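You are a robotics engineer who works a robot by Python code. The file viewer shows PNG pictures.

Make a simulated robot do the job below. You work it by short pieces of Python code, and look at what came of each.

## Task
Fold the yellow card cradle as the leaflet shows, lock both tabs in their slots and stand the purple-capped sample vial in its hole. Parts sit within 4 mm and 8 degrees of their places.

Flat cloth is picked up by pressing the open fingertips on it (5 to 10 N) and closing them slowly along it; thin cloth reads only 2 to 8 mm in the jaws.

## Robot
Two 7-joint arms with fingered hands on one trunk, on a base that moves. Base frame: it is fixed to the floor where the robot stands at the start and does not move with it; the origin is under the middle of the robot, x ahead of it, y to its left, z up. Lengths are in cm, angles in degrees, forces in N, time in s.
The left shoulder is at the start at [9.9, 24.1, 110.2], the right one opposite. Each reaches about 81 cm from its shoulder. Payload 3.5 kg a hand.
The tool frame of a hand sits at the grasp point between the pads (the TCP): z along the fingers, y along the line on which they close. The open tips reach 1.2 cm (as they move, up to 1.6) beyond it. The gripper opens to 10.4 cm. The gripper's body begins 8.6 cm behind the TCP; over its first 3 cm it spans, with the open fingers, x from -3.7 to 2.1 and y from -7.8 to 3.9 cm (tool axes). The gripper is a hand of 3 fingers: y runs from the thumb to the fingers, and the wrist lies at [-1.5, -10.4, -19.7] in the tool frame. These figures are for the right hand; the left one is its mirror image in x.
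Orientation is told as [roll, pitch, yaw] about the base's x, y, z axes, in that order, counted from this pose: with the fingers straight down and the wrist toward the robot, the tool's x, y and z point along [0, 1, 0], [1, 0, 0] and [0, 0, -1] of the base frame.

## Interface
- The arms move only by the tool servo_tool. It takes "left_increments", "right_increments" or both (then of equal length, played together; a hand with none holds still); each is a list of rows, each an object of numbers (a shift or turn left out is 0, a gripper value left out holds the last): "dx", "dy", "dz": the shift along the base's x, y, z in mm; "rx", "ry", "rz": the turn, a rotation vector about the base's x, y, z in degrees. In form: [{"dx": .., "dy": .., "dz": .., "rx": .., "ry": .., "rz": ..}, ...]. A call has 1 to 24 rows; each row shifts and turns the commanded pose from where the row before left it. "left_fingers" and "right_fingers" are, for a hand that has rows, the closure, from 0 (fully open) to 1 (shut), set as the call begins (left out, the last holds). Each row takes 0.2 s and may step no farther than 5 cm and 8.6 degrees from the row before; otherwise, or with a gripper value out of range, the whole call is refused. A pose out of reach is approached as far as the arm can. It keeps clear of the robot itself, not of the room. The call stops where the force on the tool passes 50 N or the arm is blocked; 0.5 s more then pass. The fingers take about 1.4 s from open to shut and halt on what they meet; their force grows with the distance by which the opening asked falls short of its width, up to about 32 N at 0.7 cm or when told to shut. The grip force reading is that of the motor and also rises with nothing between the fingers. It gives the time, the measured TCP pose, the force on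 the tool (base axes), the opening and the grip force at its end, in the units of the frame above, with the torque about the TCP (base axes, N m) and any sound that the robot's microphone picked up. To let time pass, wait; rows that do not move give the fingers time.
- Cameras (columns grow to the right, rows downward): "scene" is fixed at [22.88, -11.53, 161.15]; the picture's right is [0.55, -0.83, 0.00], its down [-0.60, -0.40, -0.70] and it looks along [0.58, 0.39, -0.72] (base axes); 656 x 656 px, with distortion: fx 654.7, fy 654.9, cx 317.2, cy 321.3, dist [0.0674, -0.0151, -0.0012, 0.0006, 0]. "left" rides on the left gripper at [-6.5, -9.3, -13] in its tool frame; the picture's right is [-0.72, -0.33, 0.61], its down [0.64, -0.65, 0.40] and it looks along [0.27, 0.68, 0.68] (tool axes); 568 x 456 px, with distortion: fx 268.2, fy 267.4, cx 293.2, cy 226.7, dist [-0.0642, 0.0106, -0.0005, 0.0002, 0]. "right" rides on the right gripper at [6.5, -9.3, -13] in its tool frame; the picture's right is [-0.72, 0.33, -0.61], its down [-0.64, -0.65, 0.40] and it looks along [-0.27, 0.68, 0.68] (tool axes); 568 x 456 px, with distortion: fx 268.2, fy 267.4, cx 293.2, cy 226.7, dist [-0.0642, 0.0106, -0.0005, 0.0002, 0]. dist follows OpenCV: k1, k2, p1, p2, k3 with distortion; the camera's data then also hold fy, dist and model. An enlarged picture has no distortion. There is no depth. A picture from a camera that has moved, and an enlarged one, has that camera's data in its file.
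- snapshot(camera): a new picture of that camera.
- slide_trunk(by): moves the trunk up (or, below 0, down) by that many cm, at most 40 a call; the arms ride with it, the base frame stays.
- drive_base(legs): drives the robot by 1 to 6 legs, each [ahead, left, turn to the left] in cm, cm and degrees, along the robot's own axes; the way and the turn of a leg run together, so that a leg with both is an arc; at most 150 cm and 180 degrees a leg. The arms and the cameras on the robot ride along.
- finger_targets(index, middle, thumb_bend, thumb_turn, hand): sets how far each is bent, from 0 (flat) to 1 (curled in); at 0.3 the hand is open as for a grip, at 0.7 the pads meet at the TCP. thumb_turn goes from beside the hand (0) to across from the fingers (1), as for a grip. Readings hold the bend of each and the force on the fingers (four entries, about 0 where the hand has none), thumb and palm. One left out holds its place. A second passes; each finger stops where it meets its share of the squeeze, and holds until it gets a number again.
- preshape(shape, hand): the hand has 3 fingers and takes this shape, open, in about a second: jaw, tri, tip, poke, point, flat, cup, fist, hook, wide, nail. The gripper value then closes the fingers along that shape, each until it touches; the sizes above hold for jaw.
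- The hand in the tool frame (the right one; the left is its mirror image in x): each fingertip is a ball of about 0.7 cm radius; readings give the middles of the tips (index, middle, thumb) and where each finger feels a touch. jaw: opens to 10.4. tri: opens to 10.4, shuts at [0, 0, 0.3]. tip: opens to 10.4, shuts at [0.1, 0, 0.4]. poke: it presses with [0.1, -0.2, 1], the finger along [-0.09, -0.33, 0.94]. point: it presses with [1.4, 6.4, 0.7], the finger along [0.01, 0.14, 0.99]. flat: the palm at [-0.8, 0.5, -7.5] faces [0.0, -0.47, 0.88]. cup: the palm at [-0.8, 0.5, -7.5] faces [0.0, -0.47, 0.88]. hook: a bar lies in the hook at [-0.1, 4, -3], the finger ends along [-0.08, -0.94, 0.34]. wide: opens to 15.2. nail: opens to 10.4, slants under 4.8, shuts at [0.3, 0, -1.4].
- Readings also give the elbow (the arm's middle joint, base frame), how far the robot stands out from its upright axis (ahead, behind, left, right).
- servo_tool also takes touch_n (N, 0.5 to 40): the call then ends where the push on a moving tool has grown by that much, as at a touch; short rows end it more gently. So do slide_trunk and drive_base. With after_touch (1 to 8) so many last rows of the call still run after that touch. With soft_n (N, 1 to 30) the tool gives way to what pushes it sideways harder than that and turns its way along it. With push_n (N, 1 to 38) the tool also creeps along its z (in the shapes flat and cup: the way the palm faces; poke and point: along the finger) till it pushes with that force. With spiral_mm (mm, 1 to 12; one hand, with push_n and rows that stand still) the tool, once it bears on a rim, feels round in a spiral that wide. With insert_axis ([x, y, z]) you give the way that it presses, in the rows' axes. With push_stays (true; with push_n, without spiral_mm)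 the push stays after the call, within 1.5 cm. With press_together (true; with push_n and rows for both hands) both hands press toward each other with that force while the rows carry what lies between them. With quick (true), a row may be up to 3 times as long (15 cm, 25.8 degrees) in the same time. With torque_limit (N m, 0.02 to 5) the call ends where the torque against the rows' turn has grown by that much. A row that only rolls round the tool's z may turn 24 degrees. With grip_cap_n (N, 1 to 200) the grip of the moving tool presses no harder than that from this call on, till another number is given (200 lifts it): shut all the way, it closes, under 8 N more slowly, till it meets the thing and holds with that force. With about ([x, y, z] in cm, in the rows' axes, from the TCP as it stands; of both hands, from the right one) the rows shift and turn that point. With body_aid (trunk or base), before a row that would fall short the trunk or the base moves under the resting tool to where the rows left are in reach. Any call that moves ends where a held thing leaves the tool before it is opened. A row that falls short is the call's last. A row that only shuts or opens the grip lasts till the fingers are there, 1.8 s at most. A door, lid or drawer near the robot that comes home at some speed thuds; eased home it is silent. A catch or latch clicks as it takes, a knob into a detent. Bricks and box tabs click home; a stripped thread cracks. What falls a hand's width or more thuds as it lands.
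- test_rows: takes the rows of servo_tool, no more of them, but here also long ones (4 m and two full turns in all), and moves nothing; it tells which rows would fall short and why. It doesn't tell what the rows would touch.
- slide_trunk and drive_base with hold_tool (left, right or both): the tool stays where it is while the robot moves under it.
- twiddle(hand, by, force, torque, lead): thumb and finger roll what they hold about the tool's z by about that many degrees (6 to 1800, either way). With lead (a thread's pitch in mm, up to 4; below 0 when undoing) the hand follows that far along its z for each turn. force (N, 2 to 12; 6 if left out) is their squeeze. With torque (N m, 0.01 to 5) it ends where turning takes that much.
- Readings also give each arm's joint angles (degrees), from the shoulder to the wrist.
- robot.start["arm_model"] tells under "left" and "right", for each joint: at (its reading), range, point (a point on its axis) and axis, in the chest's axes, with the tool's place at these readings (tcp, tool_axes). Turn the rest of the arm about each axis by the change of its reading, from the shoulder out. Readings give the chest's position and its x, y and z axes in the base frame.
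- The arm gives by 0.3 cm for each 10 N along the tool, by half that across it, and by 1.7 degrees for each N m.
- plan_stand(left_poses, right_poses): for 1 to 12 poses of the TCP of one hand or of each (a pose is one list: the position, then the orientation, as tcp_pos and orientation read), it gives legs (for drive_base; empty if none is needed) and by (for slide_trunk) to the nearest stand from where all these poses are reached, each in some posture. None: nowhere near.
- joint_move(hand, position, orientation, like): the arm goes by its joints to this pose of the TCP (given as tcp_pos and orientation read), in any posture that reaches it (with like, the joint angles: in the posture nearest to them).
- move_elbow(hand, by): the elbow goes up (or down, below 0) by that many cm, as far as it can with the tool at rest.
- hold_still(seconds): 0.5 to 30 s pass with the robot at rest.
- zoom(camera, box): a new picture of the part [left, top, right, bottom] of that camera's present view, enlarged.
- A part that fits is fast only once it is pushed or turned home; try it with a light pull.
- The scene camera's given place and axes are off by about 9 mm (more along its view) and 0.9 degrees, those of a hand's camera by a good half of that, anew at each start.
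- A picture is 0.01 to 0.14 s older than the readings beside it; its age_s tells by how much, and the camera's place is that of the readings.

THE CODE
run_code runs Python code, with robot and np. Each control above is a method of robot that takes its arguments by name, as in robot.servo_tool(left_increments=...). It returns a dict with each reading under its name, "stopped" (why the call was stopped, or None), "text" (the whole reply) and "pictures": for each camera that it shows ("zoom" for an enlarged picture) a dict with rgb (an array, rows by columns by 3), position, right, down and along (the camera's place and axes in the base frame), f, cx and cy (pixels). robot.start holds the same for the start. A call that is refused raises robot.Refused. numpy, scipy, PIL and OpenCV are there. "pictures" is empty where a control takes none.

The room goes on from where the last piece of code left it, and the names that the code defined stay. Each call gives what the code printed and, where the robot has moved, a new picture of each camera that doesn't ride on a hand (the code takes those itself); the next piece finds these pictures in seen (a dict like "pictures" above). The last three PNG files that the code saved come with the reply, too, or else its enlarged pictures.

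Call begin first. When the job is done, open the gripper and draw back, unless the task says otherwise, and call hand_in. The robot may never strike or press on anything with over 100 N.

Request:
begin()

```text
The code runs in /workdir/runs/start0.
clock: 0.0
left_tcp_pos: [39.34, 29.23, 106.88]
left_orientation: [0.1, 0.0, 0.1]
left_force: [0.2, -0.6, 0.2]
left_moment: [0.03, 0.0, -0.01]
left_width: 10.37
left_grip_force: 0.1
left_shape: jaw
left_bend: [0.3, 0.3, 0.3, 0.97]
left_finger forces: [0.1, 0.0, 0.0, 0.0, 0.0, 0.0]
left_fingertips: [[-0.68, 5.85, 0.23], [1.1, 5.99, 0.39], [-0.02, -5.9, 0.24]]
left_joint angles: [82.8, 65.1, -20.7, 138.8, 86.7, -115.1, 59.5]
left_elbow: [23.57, 50.93, 108.23]
right_tcp_pos: [39.78, -9.7, 99.16]
right_orientation: [0.0, 0.1, 0.0]
right_force: [-1.2, 0.3, -0.2]
right_moment: [0.01, 0.0, -0.01]
right_width: 10.36
right_grip_force: 0.1
right_shape: jaw
right_bend: [0.3, 0.3, 0.3, 0.97]
right_finger forces: [0.0, 0.0, 0.0, 0.0, 0.0, 0.0]
right_fingertips: [[0.62, 5.77, 0.27], [-1.12, 5.89, 0.36], [0.04, -5.86, 0.14]]
right_joint angles: [102.7, 30.2, -67.1, 141.0, 70.5, -115.2, 99.9]
right_elbow: [37.37, -37.18, 111.33]
trunk travel left (down, up): [-20.0, 55.4]
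robot x, y, heading: [-0.02, -0.2, 0.2]
stands out: [47.4, 24.0, 58.5, 43.9]
chest position: [7.97, -0.04, 110.5]
chest axes: [[0.9752, 0.0, -0.2213], [0.0, 1.0, 0.0], [0.2213, 0.0, 0.9752]]
at 0 s; pictures: scene
```

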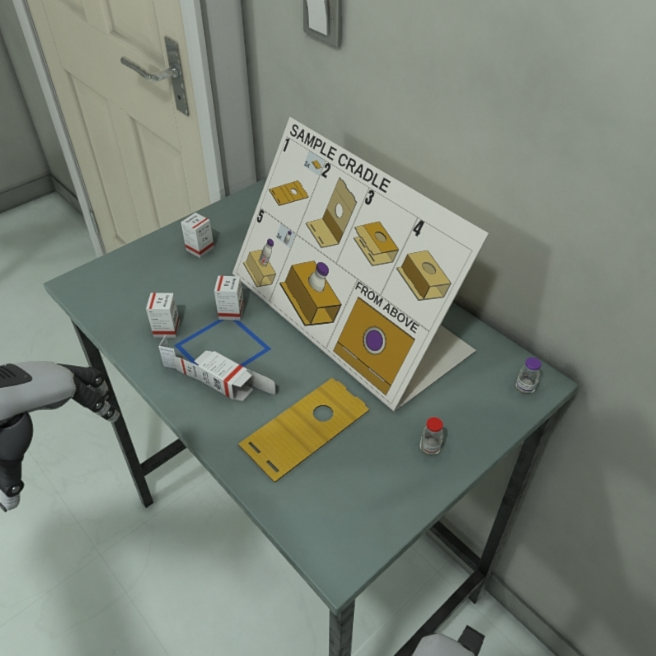

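```python
from PIL import Image
import cv2
def save(p,name): Image.fromarray(p['rgb']).save(name)
r=robot.zoom(camera='scene',box=[220,110,500,420]); save(r['pictures']['zoom'],'z1.png'); print(r['text'])
r=robot.zoom(camera='scene',box=[225,355,385,495]); save(r['pictures']['zoom'],'z2.png'); zc=r['pictures']['zoom']
print({k:v for k,v in zc.items() if k!='rgb'})
print(robot.start.keys()); print(robot.start['arm_model'])
```

```text
2.13 times; it has an f, cx and cy of its own
{'position': array([ 22.88, -11.53, 161.15]), 'right': array([ 0.5544, -0.8323,  0.    ]), 'down': array([-0.5962, -0.3972, -0.6977]), 'along': array([ 0.5807,  0.3868, -0.7164]), 'f': 2687.1, 'cx': 377.8, 'cy': -96.2, 'age_s': 0.05}
dict_keys(['stopped', 'text', 'clock', 'left_tcp_pos', 'left_orientation', 'left_force', 'left_moment', 'left_width', 'left_grip_force', 'left_shape', 'left_bend', 'left_finger forces', 'left_fingertips', 'left_joint angles', 'left_elbow', 'right_tcp_pos', 'right_orientation', 'right_force', 'right_moment', 'right_width', 'right_grip_force', 'right_shape', 'right_bend', 'right_finger forces', 'right_fingertips', 'right_joint angles', 'right_elbow', 'trunk travel left (down, up)', 'robot x, y, heading', 'stands out', 'chest position', 'chest axes', 'pictures', 'arm_model'])
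{'left': {'at': [82.8, 65.05, -20.72, 138.79, 86.71, -115.14, 59.55], 'range': [[-66.0, 170.0], [-23.0, 147.0], [-147.0, 147.0], [2.0, 144.0], [-164.0, 164.0], [-115.0, 115.0], [-172.0, 172.0]], 'point': [[2.0, 17.35, 0.0], [2.0, 24.05, 0.0], [5.79, 32.26, -0.48], [15.87, 50.97, 0.96], [17.36, 45.41, 8.34], [16.83, 30.64, 20.17], [21.03, 30.64, 16.61]], 'axis': [[0.0, -1.0, 0.0], [0.1253, 0.0, 0.9921], [-0.4185, -0.9067, 0.0529], [0.797, -0.3946, -0.4572], [0.028, 0.7804, -0.6246], [-0.5565, -0.5069, -0.6583], [-0.7636, -0.0001, 0.6457]], 'slides': [False, False, False, False, False, False, False], 'tcp': [31.38, 29.13, 3.24], 'tool_axes': [[-0.0001, 1.0, 0.0], [0.9752, 0.0001, 0.2213], [0.2213, 0.0, -0.9752]]}, 'right': {'at': [102.73, 30.17, -67.06, 140.98, 70.47, -115.17, 99.88], 'range': [[-66.0, 170.0], [-23.0, 147.0], [-147.0, 147.0], [2.0, 144.0], [-164.0, 164.0], [-115.0, 115.0], [-172.0, 172.0]], 'point': [[2.0, -17.35, 0.0], [2.0, -24.05, 0.0], [9.63, -28.6, 1.72], [28.48, -36.92, 7.13], [27.04, -28.11, 9.94], [19.0, -11.23, 12.88], [23.19, -11.23, 9.33]], 'axis': [[0.0, -1.0, 0.0], [0.2203, 0.0, -0.9754], [0.8433, -0.5026, 0.1905], [-0.3939, -0.3369, 0.8552], [-0.425, 0.8917, 0.1556], [0.6364, 0.1721, 0.7519], [0.7634, -0.0004, -0.646]], 'slides': [False, False, False, False, False, False, False], 'tcp': [33.54, -9.73, -4.05], 'tool_axes': [[0.0, 1.0, -0.0006], [0.9753, 0.0001, 0.2209], [0.2209, -0.0006, -0.9753]]}}
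at 0 s; pictures: z1.png, z2.png
```

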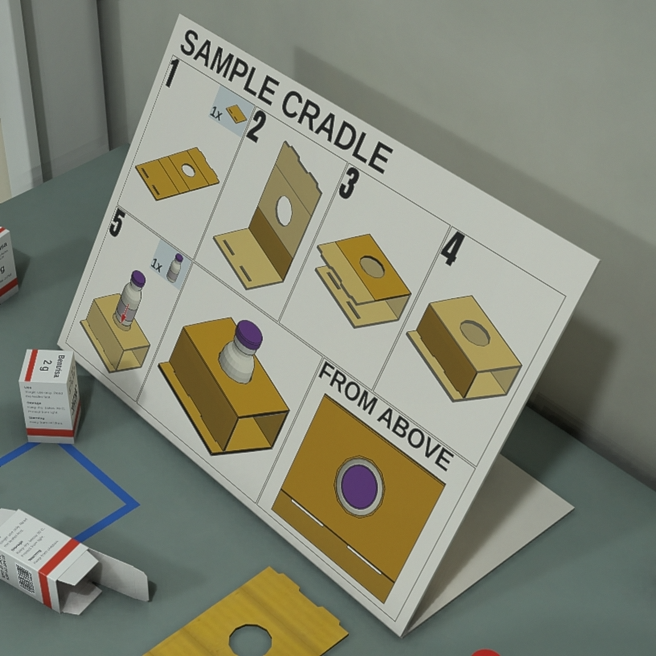

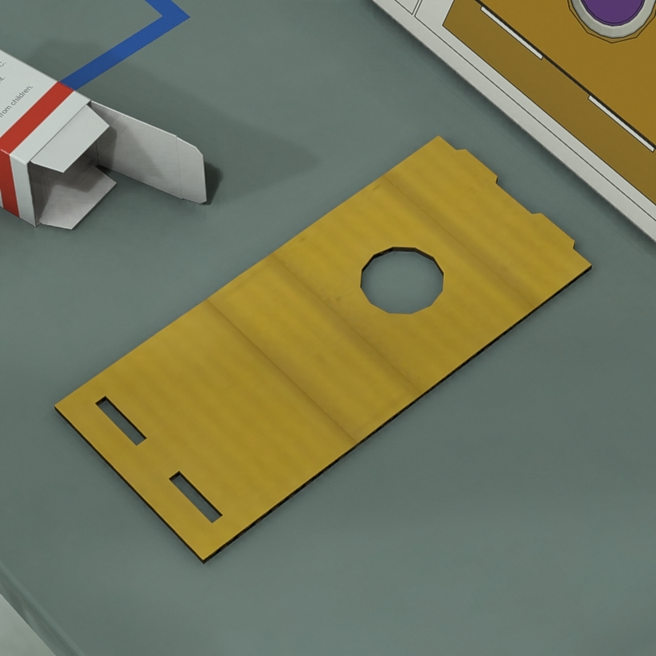

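```python
r=robot.zoom(camera='scene',box=[260,160,370,270]); save(r['pictures']['zoom'],'z1.png')
r=robot.zoom(camera='scene',box=[345,205,460,320]); save(r['pictures']['zoom'],'z2.png')
r=robot.zoom(camera='scene',box=[235,215,355,335]); save(r['pictures']['zoom'],'z3.png')
```

```text
at 0 s; pictures: z1.png, z2.png, z3.png
```

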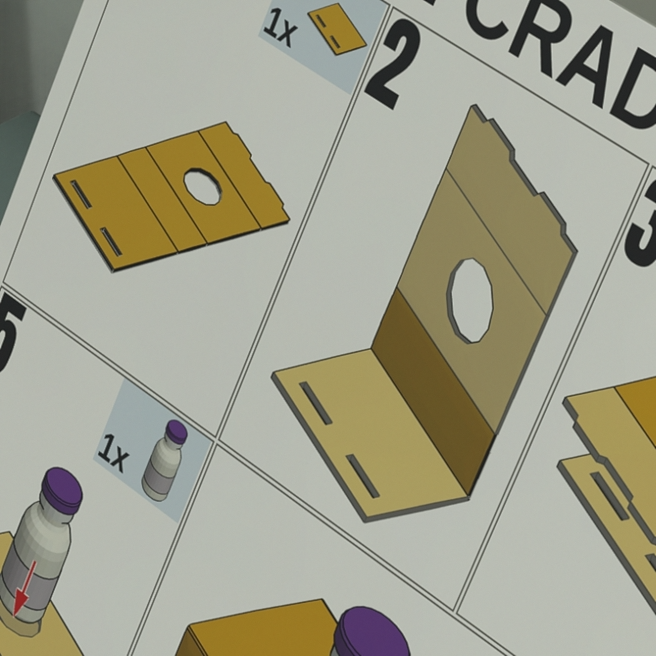

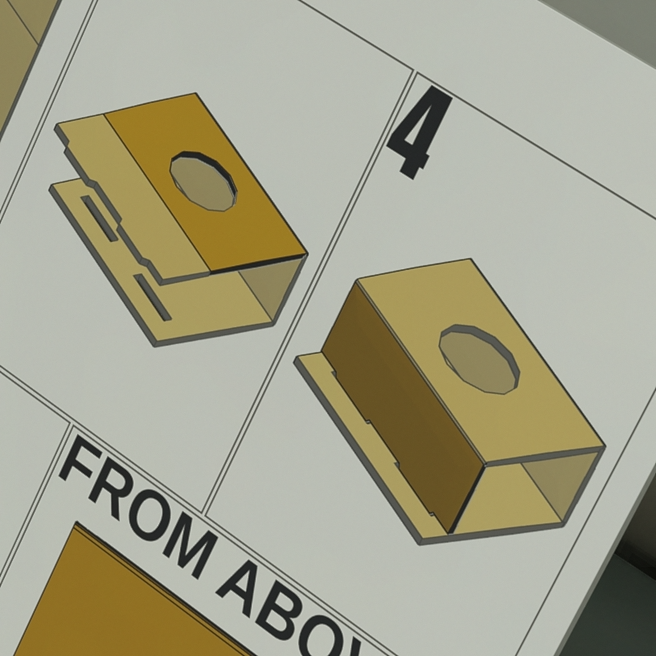

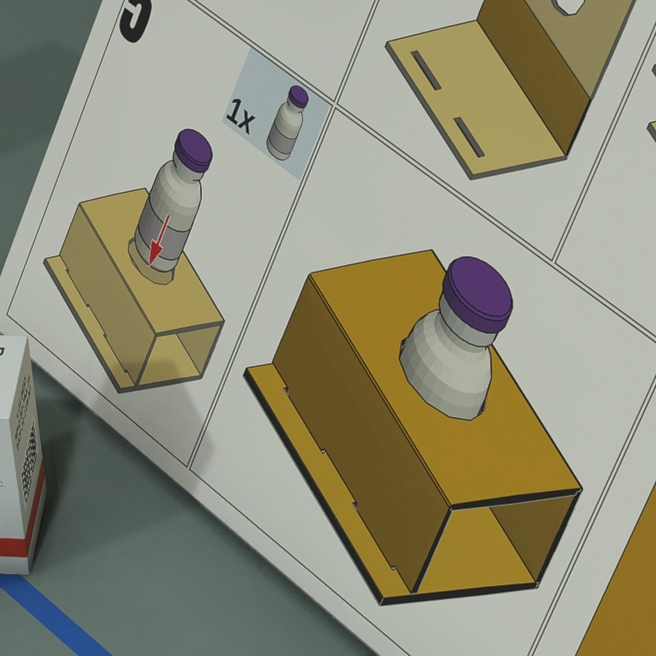

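```python
import numpy as np
from scipy.spatial.transform import Rotation as Rot
np.set_printoptions(precision=2,suppress=True)
def ray(p,u,v):
    d=p.get('dist',None)
    fx=p['f']; fy=p.get('fy',fx)
    if d is not None:
        K=np.array([[fx,0,p['cx']],[0,fy,p['cy']],[0,0,1.]])
        x,y=cv2.undistortPoints(np.array([[[u,v]]],float),K,np.array(d,float))[0,0]
    else: x,y=(u-p['cx'])/fx,(v-p['cy'])/fy
    w=p['right']*x+p['down']*y+p['along']
    return np.array(p['position'],float),w/np.linalg.norm(w)
def onz(p,u,v,z):
    o,w=ray(p,u,v); return o+w*(z-o[2])/w[2]
def proj(p,X):
    X=np.atleast_2d(np.array(X,float))-p['position']
    c=np.stack([X@p['right'],X@p['down'],X@p['along']],1)
    fx=p['f']; fy=p.get('fy',fx); d=p.get('dist',None)
    K=np.array([[fx,0,p['cx']],[0,fy,p['cy']],[0,0,1.]])
    return cv2.projectPoints(c,np.zeros(3),np.zeros(3),K,np.array(d if d is not None else [0]*5,float))[0][:,0]
def tri(obs):
    A=np.zeros((3,3));b=np.zeros(3); rs=[]
    for p,u,v in obs:
        o,w=ray(p,u,v); M=np.eye(3)-np.outer(w,w); A+=M;b+=M@o; rs.append((o,M))
    X=np.linalg.solve(A,b); return X,[round(float(np.linalg.norm(M@(X-o))),2) for o,M in rs]
def snap(c,name=None):
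    p=robot.snapshot(camera=c)['pictures'][c]
    if name: save(p,name)
    return p
def zoom(c,box,name=None):
    p=robot.zoom(camera=c,box=box)['pictures']['zoom']
    if name: save(p,name)
    return p
L0=snap('left','l.png');R0=snap('right','r.png');S0=snap('scene')
print({k:v for k,v in R0.items() if k!='rgb'})
for z in (72,75,80):
    print(z,[onz(zc,u,v,z) for u,v in [(55,406),(203,561),(592,266),(439,136)]], onz(S0,337,608,z),onz(S0,578,384,z),onz(S0,45,286,z))
```

```text
{'position': array([ 30.32,  -3.19, 112.19]), 'right': array([ 0.33, -0.72,  0.61]), 'down': array([-0.65, -0.64, -0.4 ]), 'along': array([ 0.68, -0.27, -0.68]), 'f': 268.2, 'cx': 293.2, 'cy': 226.7, 'fy': 267.4, 'dist': array([-0.06,  0.01, -0.  ,  0.  ,  0.  ]), 'model': 'radial', 'age_s': 0.054}
72 [array([65.27, 31.9 , 72.  ]), array([62.96, 23.02, 72.  ]), array([82.78, 17.83, 72.  ]), array([85.07, 26.75, 72.  ])] [52.55  5.09 72.  ] [107.46  -9.11  72.  ] [73.31 86.94 72.  ]
75 [array([63.85, 30.44, 75.  ]), array([61.61, 21.86, 75.  ]), array([80.76, 16.84, 75.  ]), array([82.98, 25.46, 75.  ])] [51.55  4.53 75.  ] [104.62  -9.19  75.  ] [71.61 83.62 75.  ]
80 [array([61.47, 28.01, 80.  ]), array([59.37, 19.92, 80.  ]), array([77.4, 15.2, 80. ]), array([79.49, 23.32, 80.  ])] [49.88  3.6  80.  ] [99.87 -9.33 80.  ] [68.78 78.1  80.  ]
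at 0 s; pictures: l.png, r.png
```

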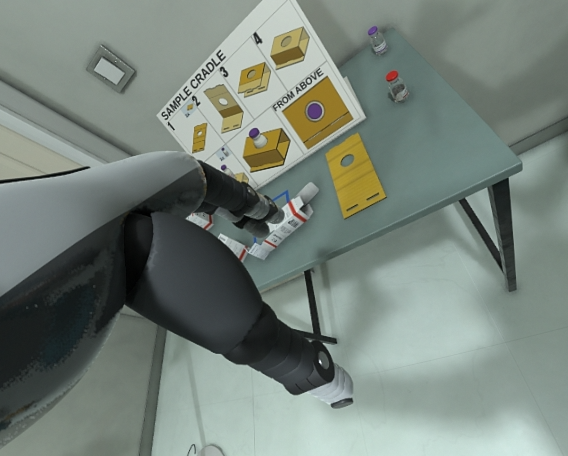

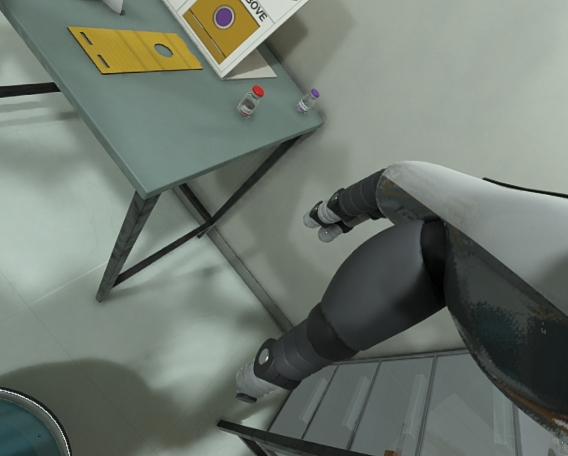

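```python
zl=zoom('left',[305,120,415,230],'z1.png'); zr=zoom('right',[55,0,215,130],'z2.png')
for n,s,l,r_ in [('A',(55,406),(343,219),(68,27)),('B',(203,561),(386,196),(101,73)),('C',(592,266),(352,132),(202,68)),('D',(439,136),(324,150),(178,34))]:
    print(n,tri([(zc,*s),(L0,*l),(R0,*r_)]))
print(tri([(S0,337,608),(L0,523,166),(R0,146,195)]))
print('purple',tri([(S0,533,364),(L0,373,30),(R0,315,93)]))
print('red',tri([(S0,435,424),(L0,391,75),(R0,258,90)]))
```

```text
A (array([61.94, 28.21, 80.29]), [0.59, 0.5, 0.29])
B (array([59.41, 19.92, 80.68]), [0.38, 0.36, 0.02])
C (array([77.82, 15.36, 80.65]), [0.75, 1.07, 0.38])
D (array([78.92, 22.52, 81.7 ]), [0.54, 0.81, 0.57])
(array([49.79,  3.77, 79.34]), [0.31, 0.33, 0.12])
purple (array([93.36, -3.19, 86.82]), [0.33, 0.24, 0.39])
red (array([76.01,  4.3 , 86.6 ]), [0.11, 0.28, 0.19])
at 0 s; pictures: z1.png, z2.png
```

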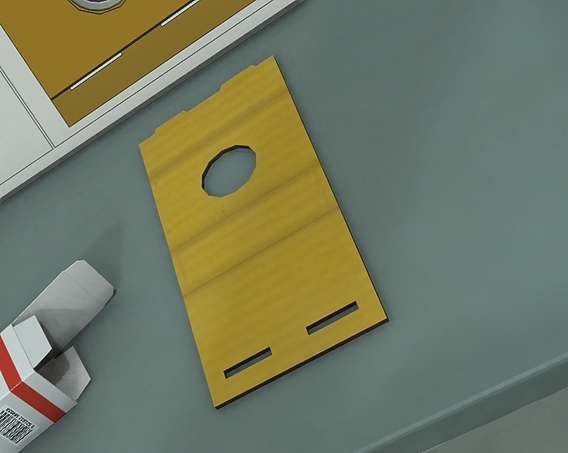

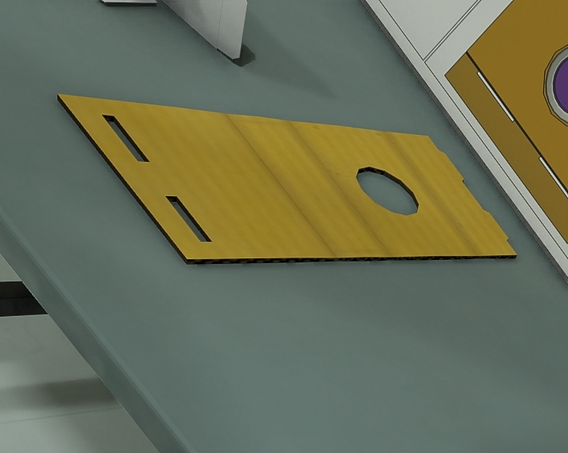

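```python
for n,s,l,r_ in [('A',(55,406),(215.5,406),(57.5,94.5)),('B',(203,560),(388,318),(187,259)),('C',(592,265),(273.5,56),(517,254)),('D',(439,136),(139,145),(429,136))]:
    print(n,tri([(zc,*s),(zl,*l),(zr,*r_)]),tri([(zl,*l),(zr,*r_)]))
z=80.3
P=lambda u,v: onz(zc,u,v,z)
A,B,C,D=[P(*q) for q in [(55,406),(203,560),(592,265),(439,136)]]
ex=(C+D-A-B); ex/=np.linalg.norm(ex); ey=np.array([-ex[1],ex[0],0]); O=(A+B)/2
print(O,np.degrees(np.arctan2(ex[1],ex[0])))
loc=lambda X: np.array([(X-O)@ex,(X-O)@ey])
for n,q in dict(A=(55,406),B=(203,560),C=(592,265),D=(439,136),s1=(95,402),s2=(105,396),s3=(146,438),s4=(137,445),s5=(169,478),s6=(179,471),s7=(222,516),s8=(213,523),c1a=(207,299),c1b=(355,443),c2a=(272,253),c2b=(420,396),c3a=(383,176),c3b=(533,309),h1=(360,280),h2=(444,280),h3=(402,247),h4=(402,314),t1=(457,150),t2=(466,149),t3=(497,177),t4=(496,182),t5=(533,214),t6=(542,213),t7=(574,241),t8=(574,249)).items(): print(n,loc(P(*q)))
for n,q in dict(c1=(337,608),c2=(578,384),c3=(45,286),lf1=(394,410),lf2=(233,273),lf3=(476,349),red=(431,450),pur=(526,388),box1=(277,394),box2=(240,401),box3=(163,364),b2=(165,335),b3=(230,318),tape=(270,349)).items(): 
    X=onz(S0,*q,80); print(n,X,loc(X))
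print(tri([(S0,488,233),(L0,292,-5)]), tri([(S0,290,118),(L0,155,111)]))
```

```text
A (array([61.68, 27.99, 80.59]), [0.47, 0.41, 0.21]) (array([62.39, 28.36, 80.14]), [0.03, 0.03])
B (array([59.49, 19.94, 80.55]), [0.34, 0.25, 0.16]) (array([59.87, 20.1 , 80.33]), [0.02, 0.02])
C (array([77.12, 14.91, 80.92]), [0.25, 0.26, 0.22]) (array([77.95, 14.97, 80.45]), [0.05, 0.05])
D (array([79.3 , 22.92, 80.94]), [0.39, 0.4, 0.36]) (array([80.66, 23.2 , 80.2 ]), [0.07, 0.07])
[60.29 23.84 80.3 ] -14.628099889159227
A [-0.02  4.15]
B [ 0.02 -4.15]
C [18.6  -4.16]
D [18.54  4.16]
s1 [1.15 3.33]
s2 [1.57 3.3 ]
s3 [1.57 0.95]
s4 [1.16 0.93]
s5 [ 1.16 -0.86]
s6 [ 1.6  -0.87]
s7 [ 1.58 -3.26]
s8 [ 1.17 -3.26]
c1a [6.95 4.16]
c1b [ 6.93 -4.1 ]
c2a [10.08  4.17]
c2b [ 9.95 -4.17]
c3a [15.6   4.14]
c3b [15.58 -4.13]
h1 [11.72  1.06]
h2 [14.03 -1.01]
h3 [13.89  1.15]
h4 [11.85 -1.11]
t1 [18.58  3.19]
t2 [18.88  2.99]
t3 [18.82  1.2 ]
t4 [18.63  1.05]
t5 [18.62 -0.99]
t6 [18.9  -1.18]
t7 [18.88 -2.93]
t8 [18.62 -3.19]
c1 [49.88  3.6  80.  ] [ -4.96 -22.21]
c2 [99.87 -9.33 80.  ] [ 46.67 -22.1 ]
c3 [68.78 78.1  80.  ] [-5.49 54.64]
lf1 [79.43 12.06 80.  ] [21.49 -6.57]
lf2 [90.41 52.28 80.  ] [21.95 35.12]
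lf3 [97.89  6.86 80.  ] [40.67 -6.94]
red [76.15  4.17 80.  ] [ 20.31 -15.03]
pur [94.63 -2.96 80.  ] [ 39.99 -17.26]
box1 [72.   28.73 80.  ] [10.1   7.68]
box2 [67.74 32.68 80.  ] [ 4.98 10.43]
box3 [66.75 47.73 80.  ] [ 0.21 24.75]
b2 [71.7 51.9 80. ] [ 3.95 30.03]
b3 [80.92 45.33 80.  ] [14.53 26.  ]
tape [78.97 35.25 80.  ] [15.19 15.75]
(array([ 94.39,   7.87, 104.92]), [0.91, 0.91]) (array([ 99.77,  44.93, 109.21]), [0.1, 0.1])
at 0 s; pictures: none, as the robot has not moved
```

```python
TH=np.radians(-14.63)
RW=Rot.from_euler('z',TH).as_matrix(); OW=np.array([60.5,23.9,0.])
w2b=lambda p: OW+RW@np.array(p,float)
b2w=lambda p: RW.T@(np.array(p,float)-OW)
RT0=np.array([[0,1,0],[1,0,0],[0,0,-1.]]).T
ori2R=lambda o: Rot.from_euler('xyz',o,degrees=True).as_matrix()@RT0
R2ori=lambda R: Rot.from_matrix(R@RT0.T).as_euler('xyz',degrees=True)
ST={'r':robot.start}
def upd(r): ST['r']=r; return r
def pose(h):
    r=ST['r']; return b2w(r[h+'_tcp_pos']), RW.T@ori2R(r[h+'_orientation'])
def show(hs=('left','right')):
    r=ST['r']
    if r.get('stopped'): print('STOPPED:',r['stopped'])
    for k in r:
        if 'sound' in k or 'heard' in k: print(k,r[k])
    for h in hs:
        p,R=pose(h)
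        print(h,'p',p,'ori',R2ori(R),'F',RW.T@np.array(r[h+'_force']),'w',r[h+'_width'],'ff',r[h+'_finger forces'],'q',r[h+'_joint angles'])
        print('   tips',[p+R@np.array(t) for t in r[h+'_fingertips']])
print([b2w(onz(S0,*q,0)) for q in [(100,250),(0,210),(55,190),(150,505),(480,600)]])
print('bin',b2w(onz(R0,40,400,30)),'shelf',b2w(onz(R0,300,400,0)))
r=upd(robot.slide_trunk(by=12)); print(r['text'])
tgt=w2b([-47,-4,0]); print(tgt)
```

```text
[array([ 40.35, 156.73,   0.  ]), array([ 22.94, 205.39,   0.  ]), array([ 45.83, 204.15,   0.  ]), array([-2.26, 51.88,  0.  ]), array([ 43.93, -22.49,   0.  ])]
bin [-28.04 -34.56  30.  ] shelf [  29.14 -109.5     0.  ]
clock: 2.1
left_tcp_pos: [39.27, 29.02, 118.62]
left_orientation: [0.1, 0.1, 0.1]
left_force: [0.1, -0.3, 0.7]
left_moment: [0.01, 0.02, 0.01]
left_width: 10.37
left_grip_force: 0.1
left_shape: jaw
left_bend: [0.3, 0.3, 0.3, 0.97]
left_finger forces: [0.1, 0.0, 0.0, 0.0, 0.0, 0.0]
left_fingertips: [[-0.68, 5.85, 0.23], [1.1, 5.99, 0.39], [-0.02, -5.9, 0.24]]
left_joint angles: [77.9, 62.6, -27.5, 132.5, 79.6, -112.3, 54.8]
left_elbow: [21.06, 50.21, 120.0]
right_tcp_pos: [39.77, -9.76, 111.17]
right_orientation: [0.0, 0.2, 0.0]
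right_force: [-0.2, 0.6, 0.7]
right_moment: [0.03, 0.02, -0.04]
right_width: 10.36
right_grip_force: 0.1
right_shape: jaw
right_bend: [0.3, 0.3, 0.3, 0.97]
right_finger forces: [0.1, 0.1, 0.0, 0.0, 0.0, 0.0]
right_fingertips: [[0.62, 5.77, 0.27], [-1.12, 5.89, 0.36], [0.04, -5.86, 0.14]]
right_joint angles: [90.2, 30.1, -63.8, 134.0, 62.7, -114.9, 89.1]
right_elbow: [33.32, -37.02, 120.76]
trunk travel left (down, up): [-32.0, 43.4]
robot x, y, heading: [-0.01, -0.2, 0.2]
stands out: [47.5, 24.0, 57.8, 43.9]
chest position: [4.01, -0.02, 122.62]
chest axes: [[0.9937, 0.0, -0.1122], [0.0, 1.0, 0.0], [0.1122, 0.0, 0.9937]]
[14.01 31.9   0.  ]
at 2 s; pictures: scene
```

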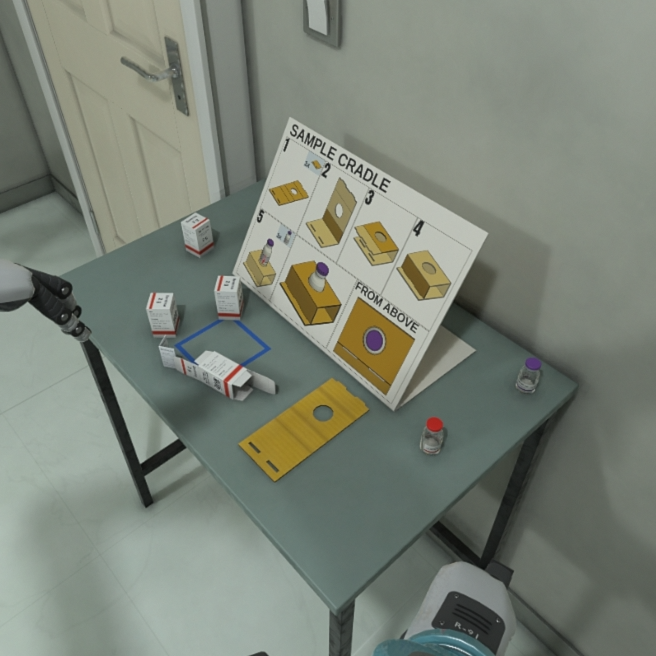

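```python
r=upd(robot.drive_base(legs=[[14.1,32,0],[0,0,-14.8]])); print(r['text']); show()
snap('left','l.png');snap('right','r.png');
```

```text
clock: 5.4
left_tcp_pos: [59.46, 49.71, 118.91]
left_orientation: [0.0, 0.0, -14.9]
left_force: [0.5, 0.3, 0.5]
left_moment: [0.0, 0.01, 0.02]
left_width: 10.37
left_grip_force: 0.0
left_shape: jaw
left_bend: [0.3, 0.3, 0.3, 0.97]
left_finger forces: [0.0, 0.1, 0.0, 0.1, 0.0, 0.0]
left_fingertips: [[-0.68, 5.85, 0.23], [1.1, 5.99, 0.39], [-0.02, -5.9, 0.24]]
left_joint angles: [78.0, 62.5, -27.4, 132.5, 79.6, -112.3, 54.8]
left_elbow: [47.43, 74.57, 119.97]
right_tcp_pos: [49.9, 12.06, 111.19]
right_orientation: [0.1, 0.1, -14.8]
right_force: [-0.3, 0.8, 0.3]
right_moment: [0.0, -0.01, 0.0]
right_width: 10.36
right_grip_force: 0.0
right_shape: jaw
right_bend: [0.3, 0.3, 0.3, 0.97]
right_finger forces: [0.0, 0.0, 0.0, 0.0, 0.1, 0.1]
right_fingertips: [[0.62, 5.77, 0.27], [-1.12, 5.89, 0.36], [0.04, -5.86, 0.14]]
right_joint angles: [90.2, 30.2, -63.8, 134.2, 62.8, -115.0, 89.1]
right_elbow: [36.58, -12.83, 120.6]
trunk travel left (down, up): [-32.1, 43.4]
robot x, y, heading: [13.6, 32.1, -14.9]
stands out: [47.4, 24.0, 57.8, 44.0]
chest position: [17.88, 30.57, 122.73]
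chest axes: [[0.9604, -0.2553, -0.1116], [0.2569, 0.9664, 0.0003], [0.1078, -0.0289, 0.9938]]
left p [ -7.53  24.71 118.91] ori [ 0.    0.   -0.27] F [0.41 0.42 0.5 ] w 10.37 ff [0.0, 0.1, 0.0, 0.1, 0.0, 0.0] q [78.0, 62.5, -27.4, 132.5, 79.6, -112.3, 54.8]
   tips [array([ -1.68,  24.  , 118.68]), array([ -1.53,  25.78, 118.52]), array([-13.43,  24.72, 118.67])]
right p [ -7.27 -14.13 111.19] ori [ 0.1   0.1  -0.17] F [-0.49  0.7   0.3 ] w 10.36 ff [0.0, 0.0, 0.0, 0.0, 0.1, 0.1] q [90.2, 30.2, -63.8, 134.2, 62.8, -115.0, 89.1]
   tips [array([ -1.49, -13.53, 110.91]), array([ -1.38, -15.27, 110.82]), array([-13.13, -14.08, 111.06])]
at 5 s; pictures: scene, l.png, r.png
```

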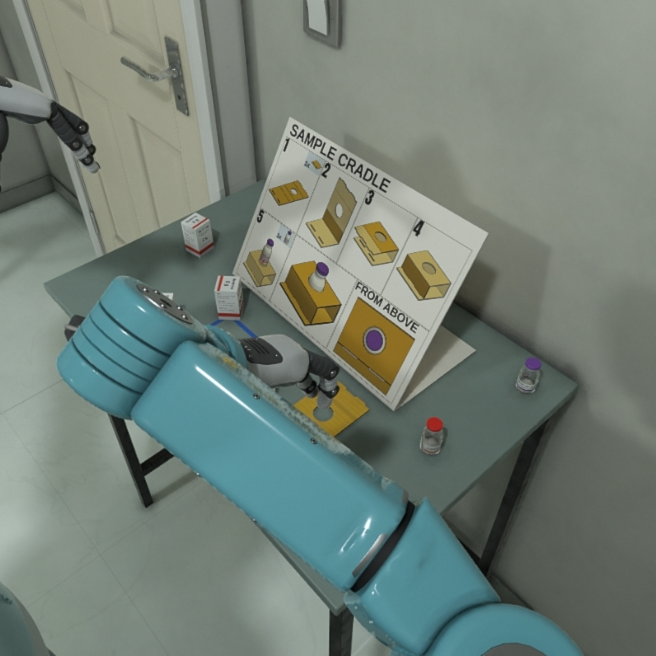

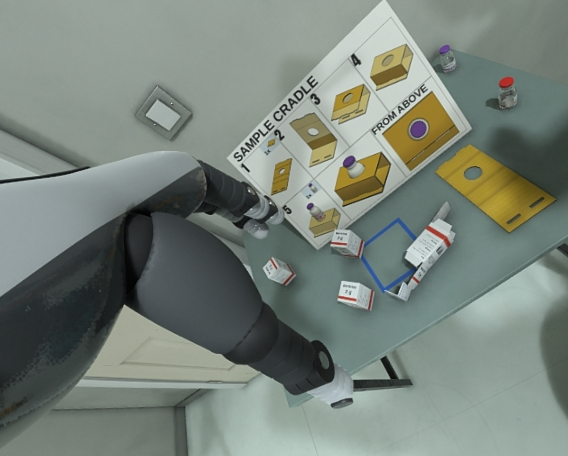

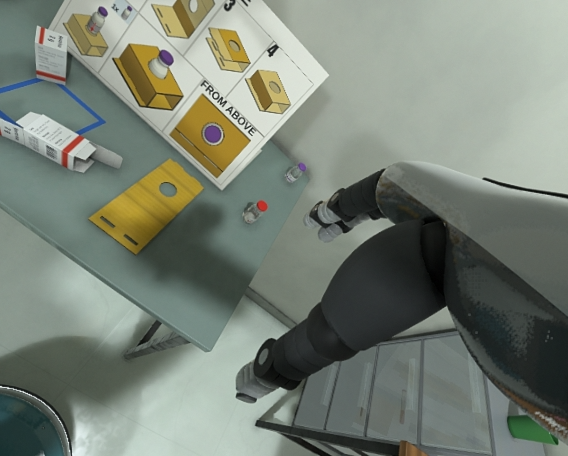

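```python
def E(r=0,p=0,y=0): return ori2R([r,p,y])
def rows_between(p0,R0,p1,R1,n):
    d=RW@(np.array(p1,float)-p0)*10/n
    rv=RW@Rot.from_matrix(R1@R0.T).as_rotvec(degrees=True)/n
    return [dict(dx=float(d[0]),dy=float(d[1]),dz=float(d[2]),rx=float(rv[0]),ry=float(rv[1]),rz=float(rv[2])) for _ in range(n)]
def nsteps(p0,R0,p1,R1,step,astep):
    return max(1,int(np.ceil(np.linalg.norm(np.array(p1)-p0)/step)),int(np.ceil(np.degrees(Rot.from_matrix(R1@R0.T).magnitude())/astep)))
def go(left=None,right=None,step=3.,astep=7.,test=False,**kw):
    T={h:t for h,t in (('left',left),('right',right)) if t is not None}
    T={h:(np.array(t[0],float),t[1] if t[1] is not None else pose(h)[1]) for h,t in T.items()}
    n=max(nsteps(*pose(h),*t,step,astep) for h,t in T.items())
    rows={h+'_increments':rows_between(*pose(h),*t,n if not test else min(n,24)) for h,t in T.items()}
    if test: return robot.test_rows(**rows)['text']
    for i in range(0,n,24):
        r=upd(robot.servo_tool(**{k:v[i:i+24] for k,v in rows.items()},**kw))
        if r['stopped']: break
    return r
def mv(h,d,n=None,step=1.,**kw):
    d=np.array(d,float); n=n or max(1,int(np.ceil(np.linalg.norm(d)/step)))
    return upd(robot.servo_tool(**{h+'_increments':rows_between(np.zeros(3),np.eye(3),d,np.eye(3),n)},**kw))
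def W(p):
    q=dict(p); q['position']=b2w(p['position'])
    for k in ('right','down','along'): q[k]=RW.T@p[k]
    return q
def pic(c,name=None): return W(snap(c,name))
def zm(c,box,name=None): return W(zoom(c,[float(b) for b in box],name))
def look(c,X,rad,name=None):
    p=pic(c); u,v=proj(p,X)[0]; d=(np.array(X)-p['position'])@p['along']; s=p['f']*rad/d
    H,Wd=p['rgb'].shape[:2]; sx=s*Wd/H
    u=np.clip(u,sx,Wd-sx); v=np.clip(v,s,H-s)
    return zm(c,[max(0,u-sx),max(0,v-s),min(Wd,u+sx),min(H,v+s)],name)
print(go(left=([-3,14,98],E(0,-25,-70)),right=([0,-12,100],E(0,0,0)),test=True))
```

```text
every row is in reach
left fingertips at the last pose, as now bent (base frame): [[60.9, 32.7, 100.1], [62.7, 32.8, 100.1], [60.5, 43.4, 95.2]]
right fingertips at the last pose, as now bent (base frame): [[63.2, 11.3, 99.7], [62.9, 9.7, 99.6], [51.8, 13.7, 99.8]]
at 5 s; pictures: scene
```

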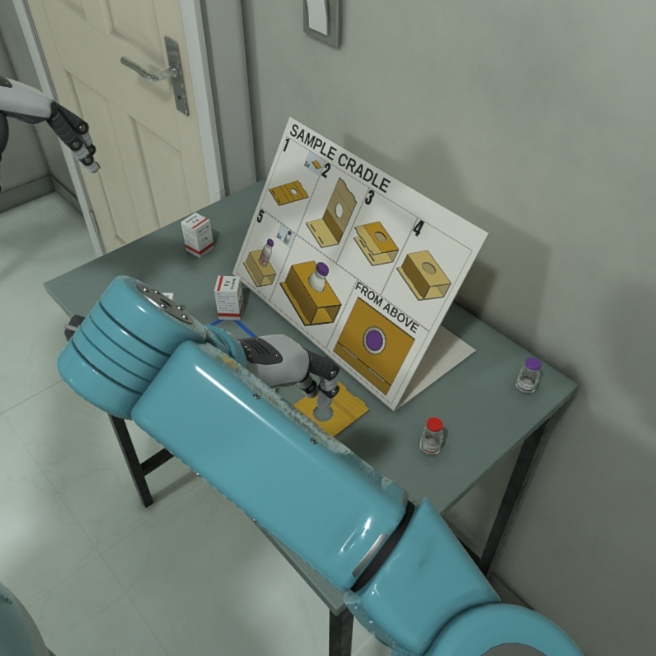

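```python
go(left=([-1,10,98],E(0,-30,-70)),right=([0,-10,100],E(0,0,0))); show()
r=upd(robot.preshape(shape='nail',hand='right')); show(['right'])
r=mv('right',[0,0,0],n=4,right_fingers=0.62); print(r['right_width'],r['right_fingertips'],r['right_bend'])
pic('left','l.png'); look('left',[0,-10,106],11,'z1.png'); look('left',[0,-10,101],4,'z2.png');
```

```text
left p [-0.97 10.05 97.96] ori [ -0.2  -29.7  -69.97] F [ 0.22 -0.05 -0.7 ] w 10.37 ff [0.0, 0.0, 0.0, 0.1, 0.0, 0.0] q [33.4, 52.3, -32.2, 110.1, 102.4, -47.7, -47.3]
   tips [array([  0.17,   4.94, 100.66]), array([  1.91,   5.36, 100.59]), array([-2.7 , 14.75, 94.83])]
right p [ -0.03 -10.03  99.91] ori [ 0.1   0.1  -0.17] F [ 0.32 -0.43  0.2 ] w 10.36 ff [0.0, 0.0, 0.0, 0.1, 0.0, 0.0] q [88.2, 26.2, -86.7, 117.3, 46.2, -93.0, 88.7]
   tips [array([ 5.74, -9.43, 99.63]), array([  5.86, -11.17,  99.54]), array([-5.89, -9.97, 99.78])]
right p [ -0.02 -10.06  99.9 ] ori [ 0.1   0.1  -0.17] F [0.7  0.08 0.2 ] w 9.78 ff [0.1, 0.0, 0.0, 0.0, 0.0, 0.0] q [88.2, 26.2, -86.7, 117.4, 46.2, -93.0, 88.7]
   tips [array([  5.73, -10.11,  99.66]), array([ -0.33, -11.06, 104.2 ]), array([ -5.88, -10.  ,  99.77])]
4.04 [[0.1, 2.68, -1.46], [-0.93, -0.39, -4.77], [0.1, -2.83, -1.48]] [0.64, 0.93, 0.43, 1.0]
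at 11 s; pictures: scene, l.png, z1.png, z2.png
```

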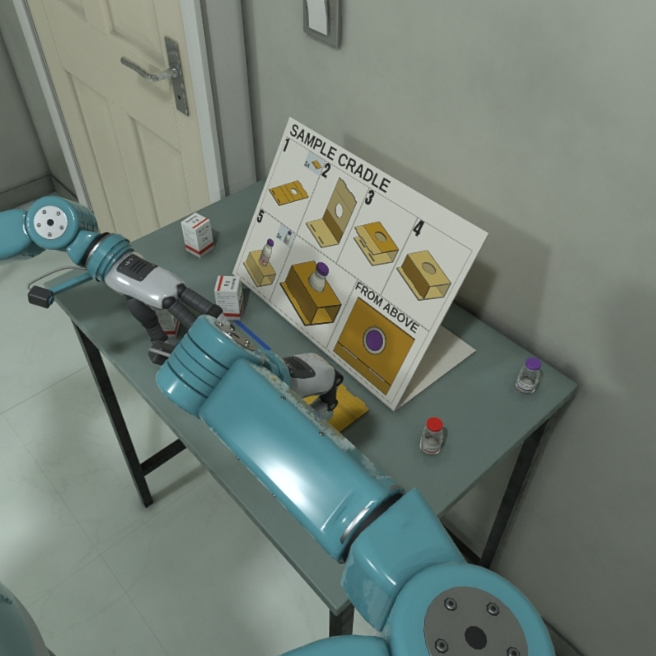

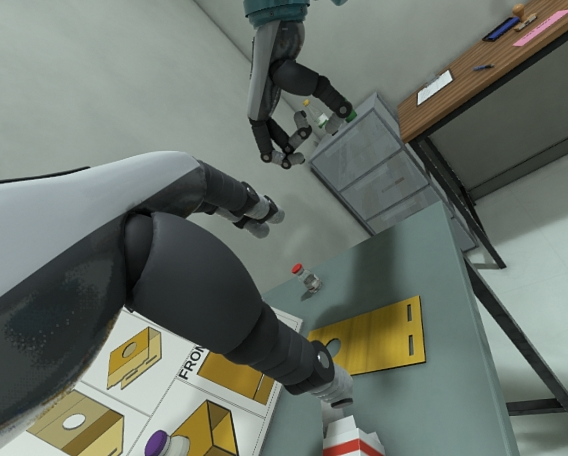

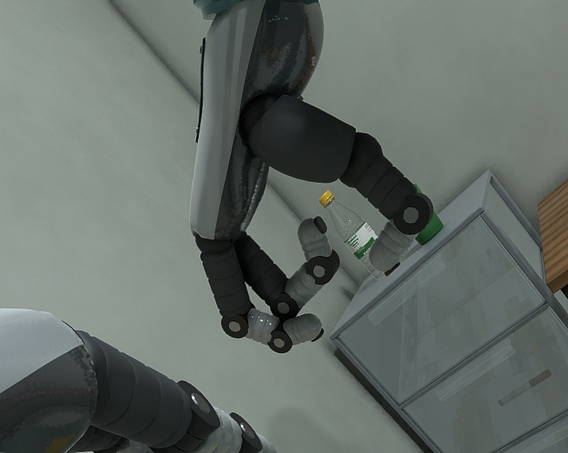

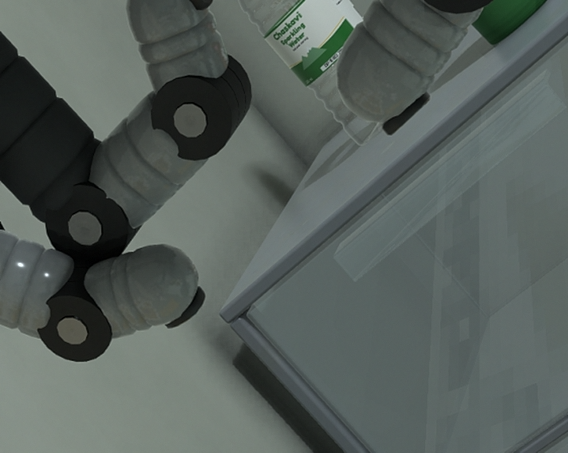

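```python
go(left=([0,14,98],E(0,0,-70)),right=([-18,-6,98],E(0,-20,20))); show()
for s in ['flat','point','poke','hook']:
    r=upd(robot.preshape(shape=s,hand='left')); print(s,r['left_bend'],r['left_fingertips'])
    if s in('flat','point','poke'): look('right',[-2,14,104],14,f'z_{s}.png')
r=upd(robot.preshape(shape='jaw',hand='left'))
for b in [0,0.1,0.2,0.3,0.45,0.6,0.8,1.0]:
    r=upd(robot.finger_targets(hand='left',index=b,middle=b,thumb_bend=0,thumb_turn=0)); print(b,r['left_bend'],r['left_fingertips'])
```

```text
left p [-0.28 12.75 98.05] ori [ -0.1   -8.3  -69.77] F [0.48 0.13 0.4 ] w 10.37 ff [0.0, 0.0, 0.1, 0.0, 0.0, 0.0] q [50.5, 51.7, -42.0, 109.1, 87.8, -65.5, -28.7]
   tips [array([ 1.09,  7.05, 98.67]), array([ 2.82,  7.52, 98.53]), array([-2.31, 18.19, 96.96])]
right p [-11.43  -7.43  98.77] ori [  0.6  -12.9   12.63] F [-0.07 -0.12 -0.9 ] w 4.04 ff [0.0, 0.0, 0.0, 0.1, 0.0, 0.0] q [83.9, 22.6, -98.4, 143.9, 23.6, -105.2, 101.5]
   tips [array([ -9.22,  -6.85, 100.79]), array([-12.63,  -8.7 , 103.32]), array([-14.51,  -7.91,  99.65])]
flat [0.02, 0.02, 0.32, 0.09] [[-1.15, 9.22, -2.02], [1.13, 10.35, -1.57], [-4.87, 5.08, -4.44]]
point [0.27, 0.97, 1.0, 0.65] [[-1.34, 6.08, 0.22], [0.98, -0.83, -5.46], [-1.91, 3.31, -2.77]]
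poke [0.68, 0.9, 1.0, 0.93] [[-0.24, 0.44, 0.41], [0.93, -0.44, -4.05], [-1.26, 0.07, -3.98]]
hook [0.58, 0.51, 0.77, 0.16] [[-0.8, 3.42, -1.63], [1.01, 3.76, -1.0], [-4.84, 4.86, -4.11]]
0 [0.03, 0.01, 0.16, 0.57] [[-1.15, 9.22, -1.92], [1.12, 10.42, -1.78], [-6.11, -7.02, -2.04]]
0.1 [0.09, 0.1, 0.05, 0.12] [[-1.0, 8.43, -1.38], [1.13, 9.33, -0.68], [-10.3, -5.28, -7.17]]
0.2 [0.2, 0.2, 0.0, 0.06] [[-0.82, 7.29, -0.43], [1.07, 7.62, 0.03], [-10.59, -4.68, -9.04]]
0.3 [0.33, 0.3, 0.0, 0.06] [[-0.58, 5.39, 0.35], [1.08, 5.87, 0.31], [-10.59, -4.68, -9.04]]
0.45 [0.33, 0.45, 0.0, 0.06] [[-0.57, 5.22, 0.5], [1.14, 4.02, 0.41], [-10.59, -4.68, -9.04]]
0.6 [0.44, 0.6, 0.0, 0.06] [[-0.65, 3.39, 0.73], [1.09, 2.03, 0.34], [-10.59, -4.68, -9.04]]
0.8 [0.71, 0.8, 0.0, 0.06] [[-0.64, 0.44, 0.32], [0.94, -0.96, -1.53], [-10.59, -4.68, -9.04]]
1.0 [0.83, 0.95, 0.0, 0.06] [[-0.37, -1.67, -2.18], [1.0, -1.52, -4.85], [-10.59, -4.68, -9.04]]
at 28 s; pictures: scene, z_flat.png, z_point.png, z_poke.png
```

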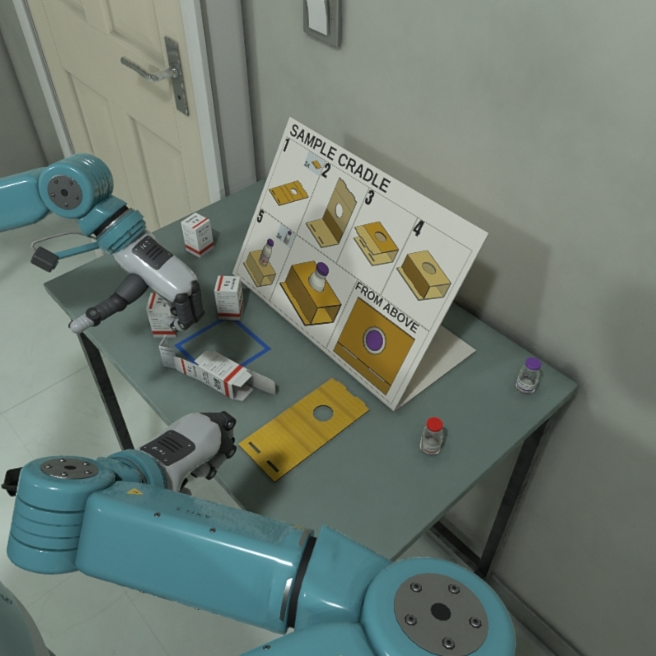

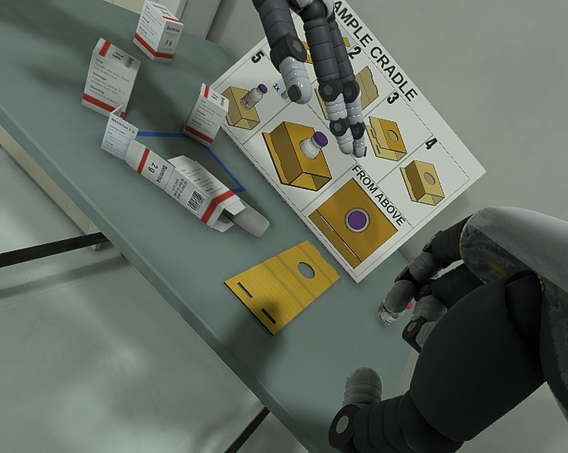

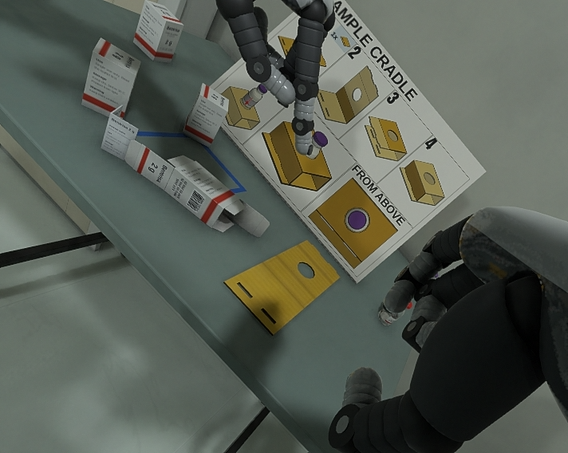

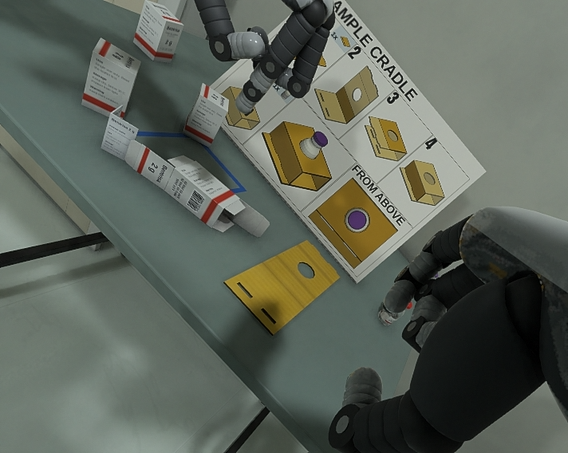

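```python
upd(robot.preshape(shape='flat',hand='left')); upd(robot.preshape(shape='flat',hand='right'))
VIEWS=[]
def view(h,name=None,X=[9.3,0,80.3],rad=11):
    p=look(h,X,rad,name); p['tcp'],p['R']=pose(h); p['hand']=h; return p
go(left=([0,22,100],E(0,0,-50)))
for i,t in enumerate([([0,-10,95],E(0,0,10)),([2,-4,92],E(0,5,30)),([4,-12,93],E(0,0,75)),([3,-8,100],E(0,10,-10)),([0,-14,91],E(0,-15,50))]):
    go(right=t); print(pose('right')[0],ST['r']['stopped']); VIEWS.append(view('right'))
go(right=([0,-24,100],E(0,0,30)))
for i,t in enumerate([([0,10,97],E(0,0,-10)),([2,4,95],E(0,5,-30)),([4,12,96],E(0,0,-75)),([3,8,102],E(0,10,10)),([0,12,95],E(0,-15,-50))]):
    go(left=t); print(pose('left')[0],ST['r']['stopped']); VIEWS.append(view('left'))
def sheet(ps,name,cols=3,scale=0.7):
    ims=[cv2.resize(p['rgb'] if isinstance(p,dict) else p,(int(568*scale),int(456*scale)),interpolation=cv2.INTER_AREA) for p in ps]
    while len(ims)%cols: ims.append(np.zeros_like(ims[0]))
    Image.fromarray(np.vstack([np.hstack(ims[i:i+cols]) for i in range(0,len(ims),cols)])).save(name)
sheet(VIEWS,'s.png',4,0.6)
```

```text
[ -0.07 -10.02  94.83] None
[ 2.04 -3.95 92.15] None
[  4.02 -12.14  92.92] None
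[  2.8   -7.88 100.08] None
[ -0.08 -14.02  90.84] None
[-0.15  9.75 96.87] None
[ 1.83  3.95 95.12] None
[ 4.3  12.09 95.91] None
[  2.9    8.09 101.97] None
[ 0.04 11.89 94.88] None
at 52 s; pictures: scene, s.png
```

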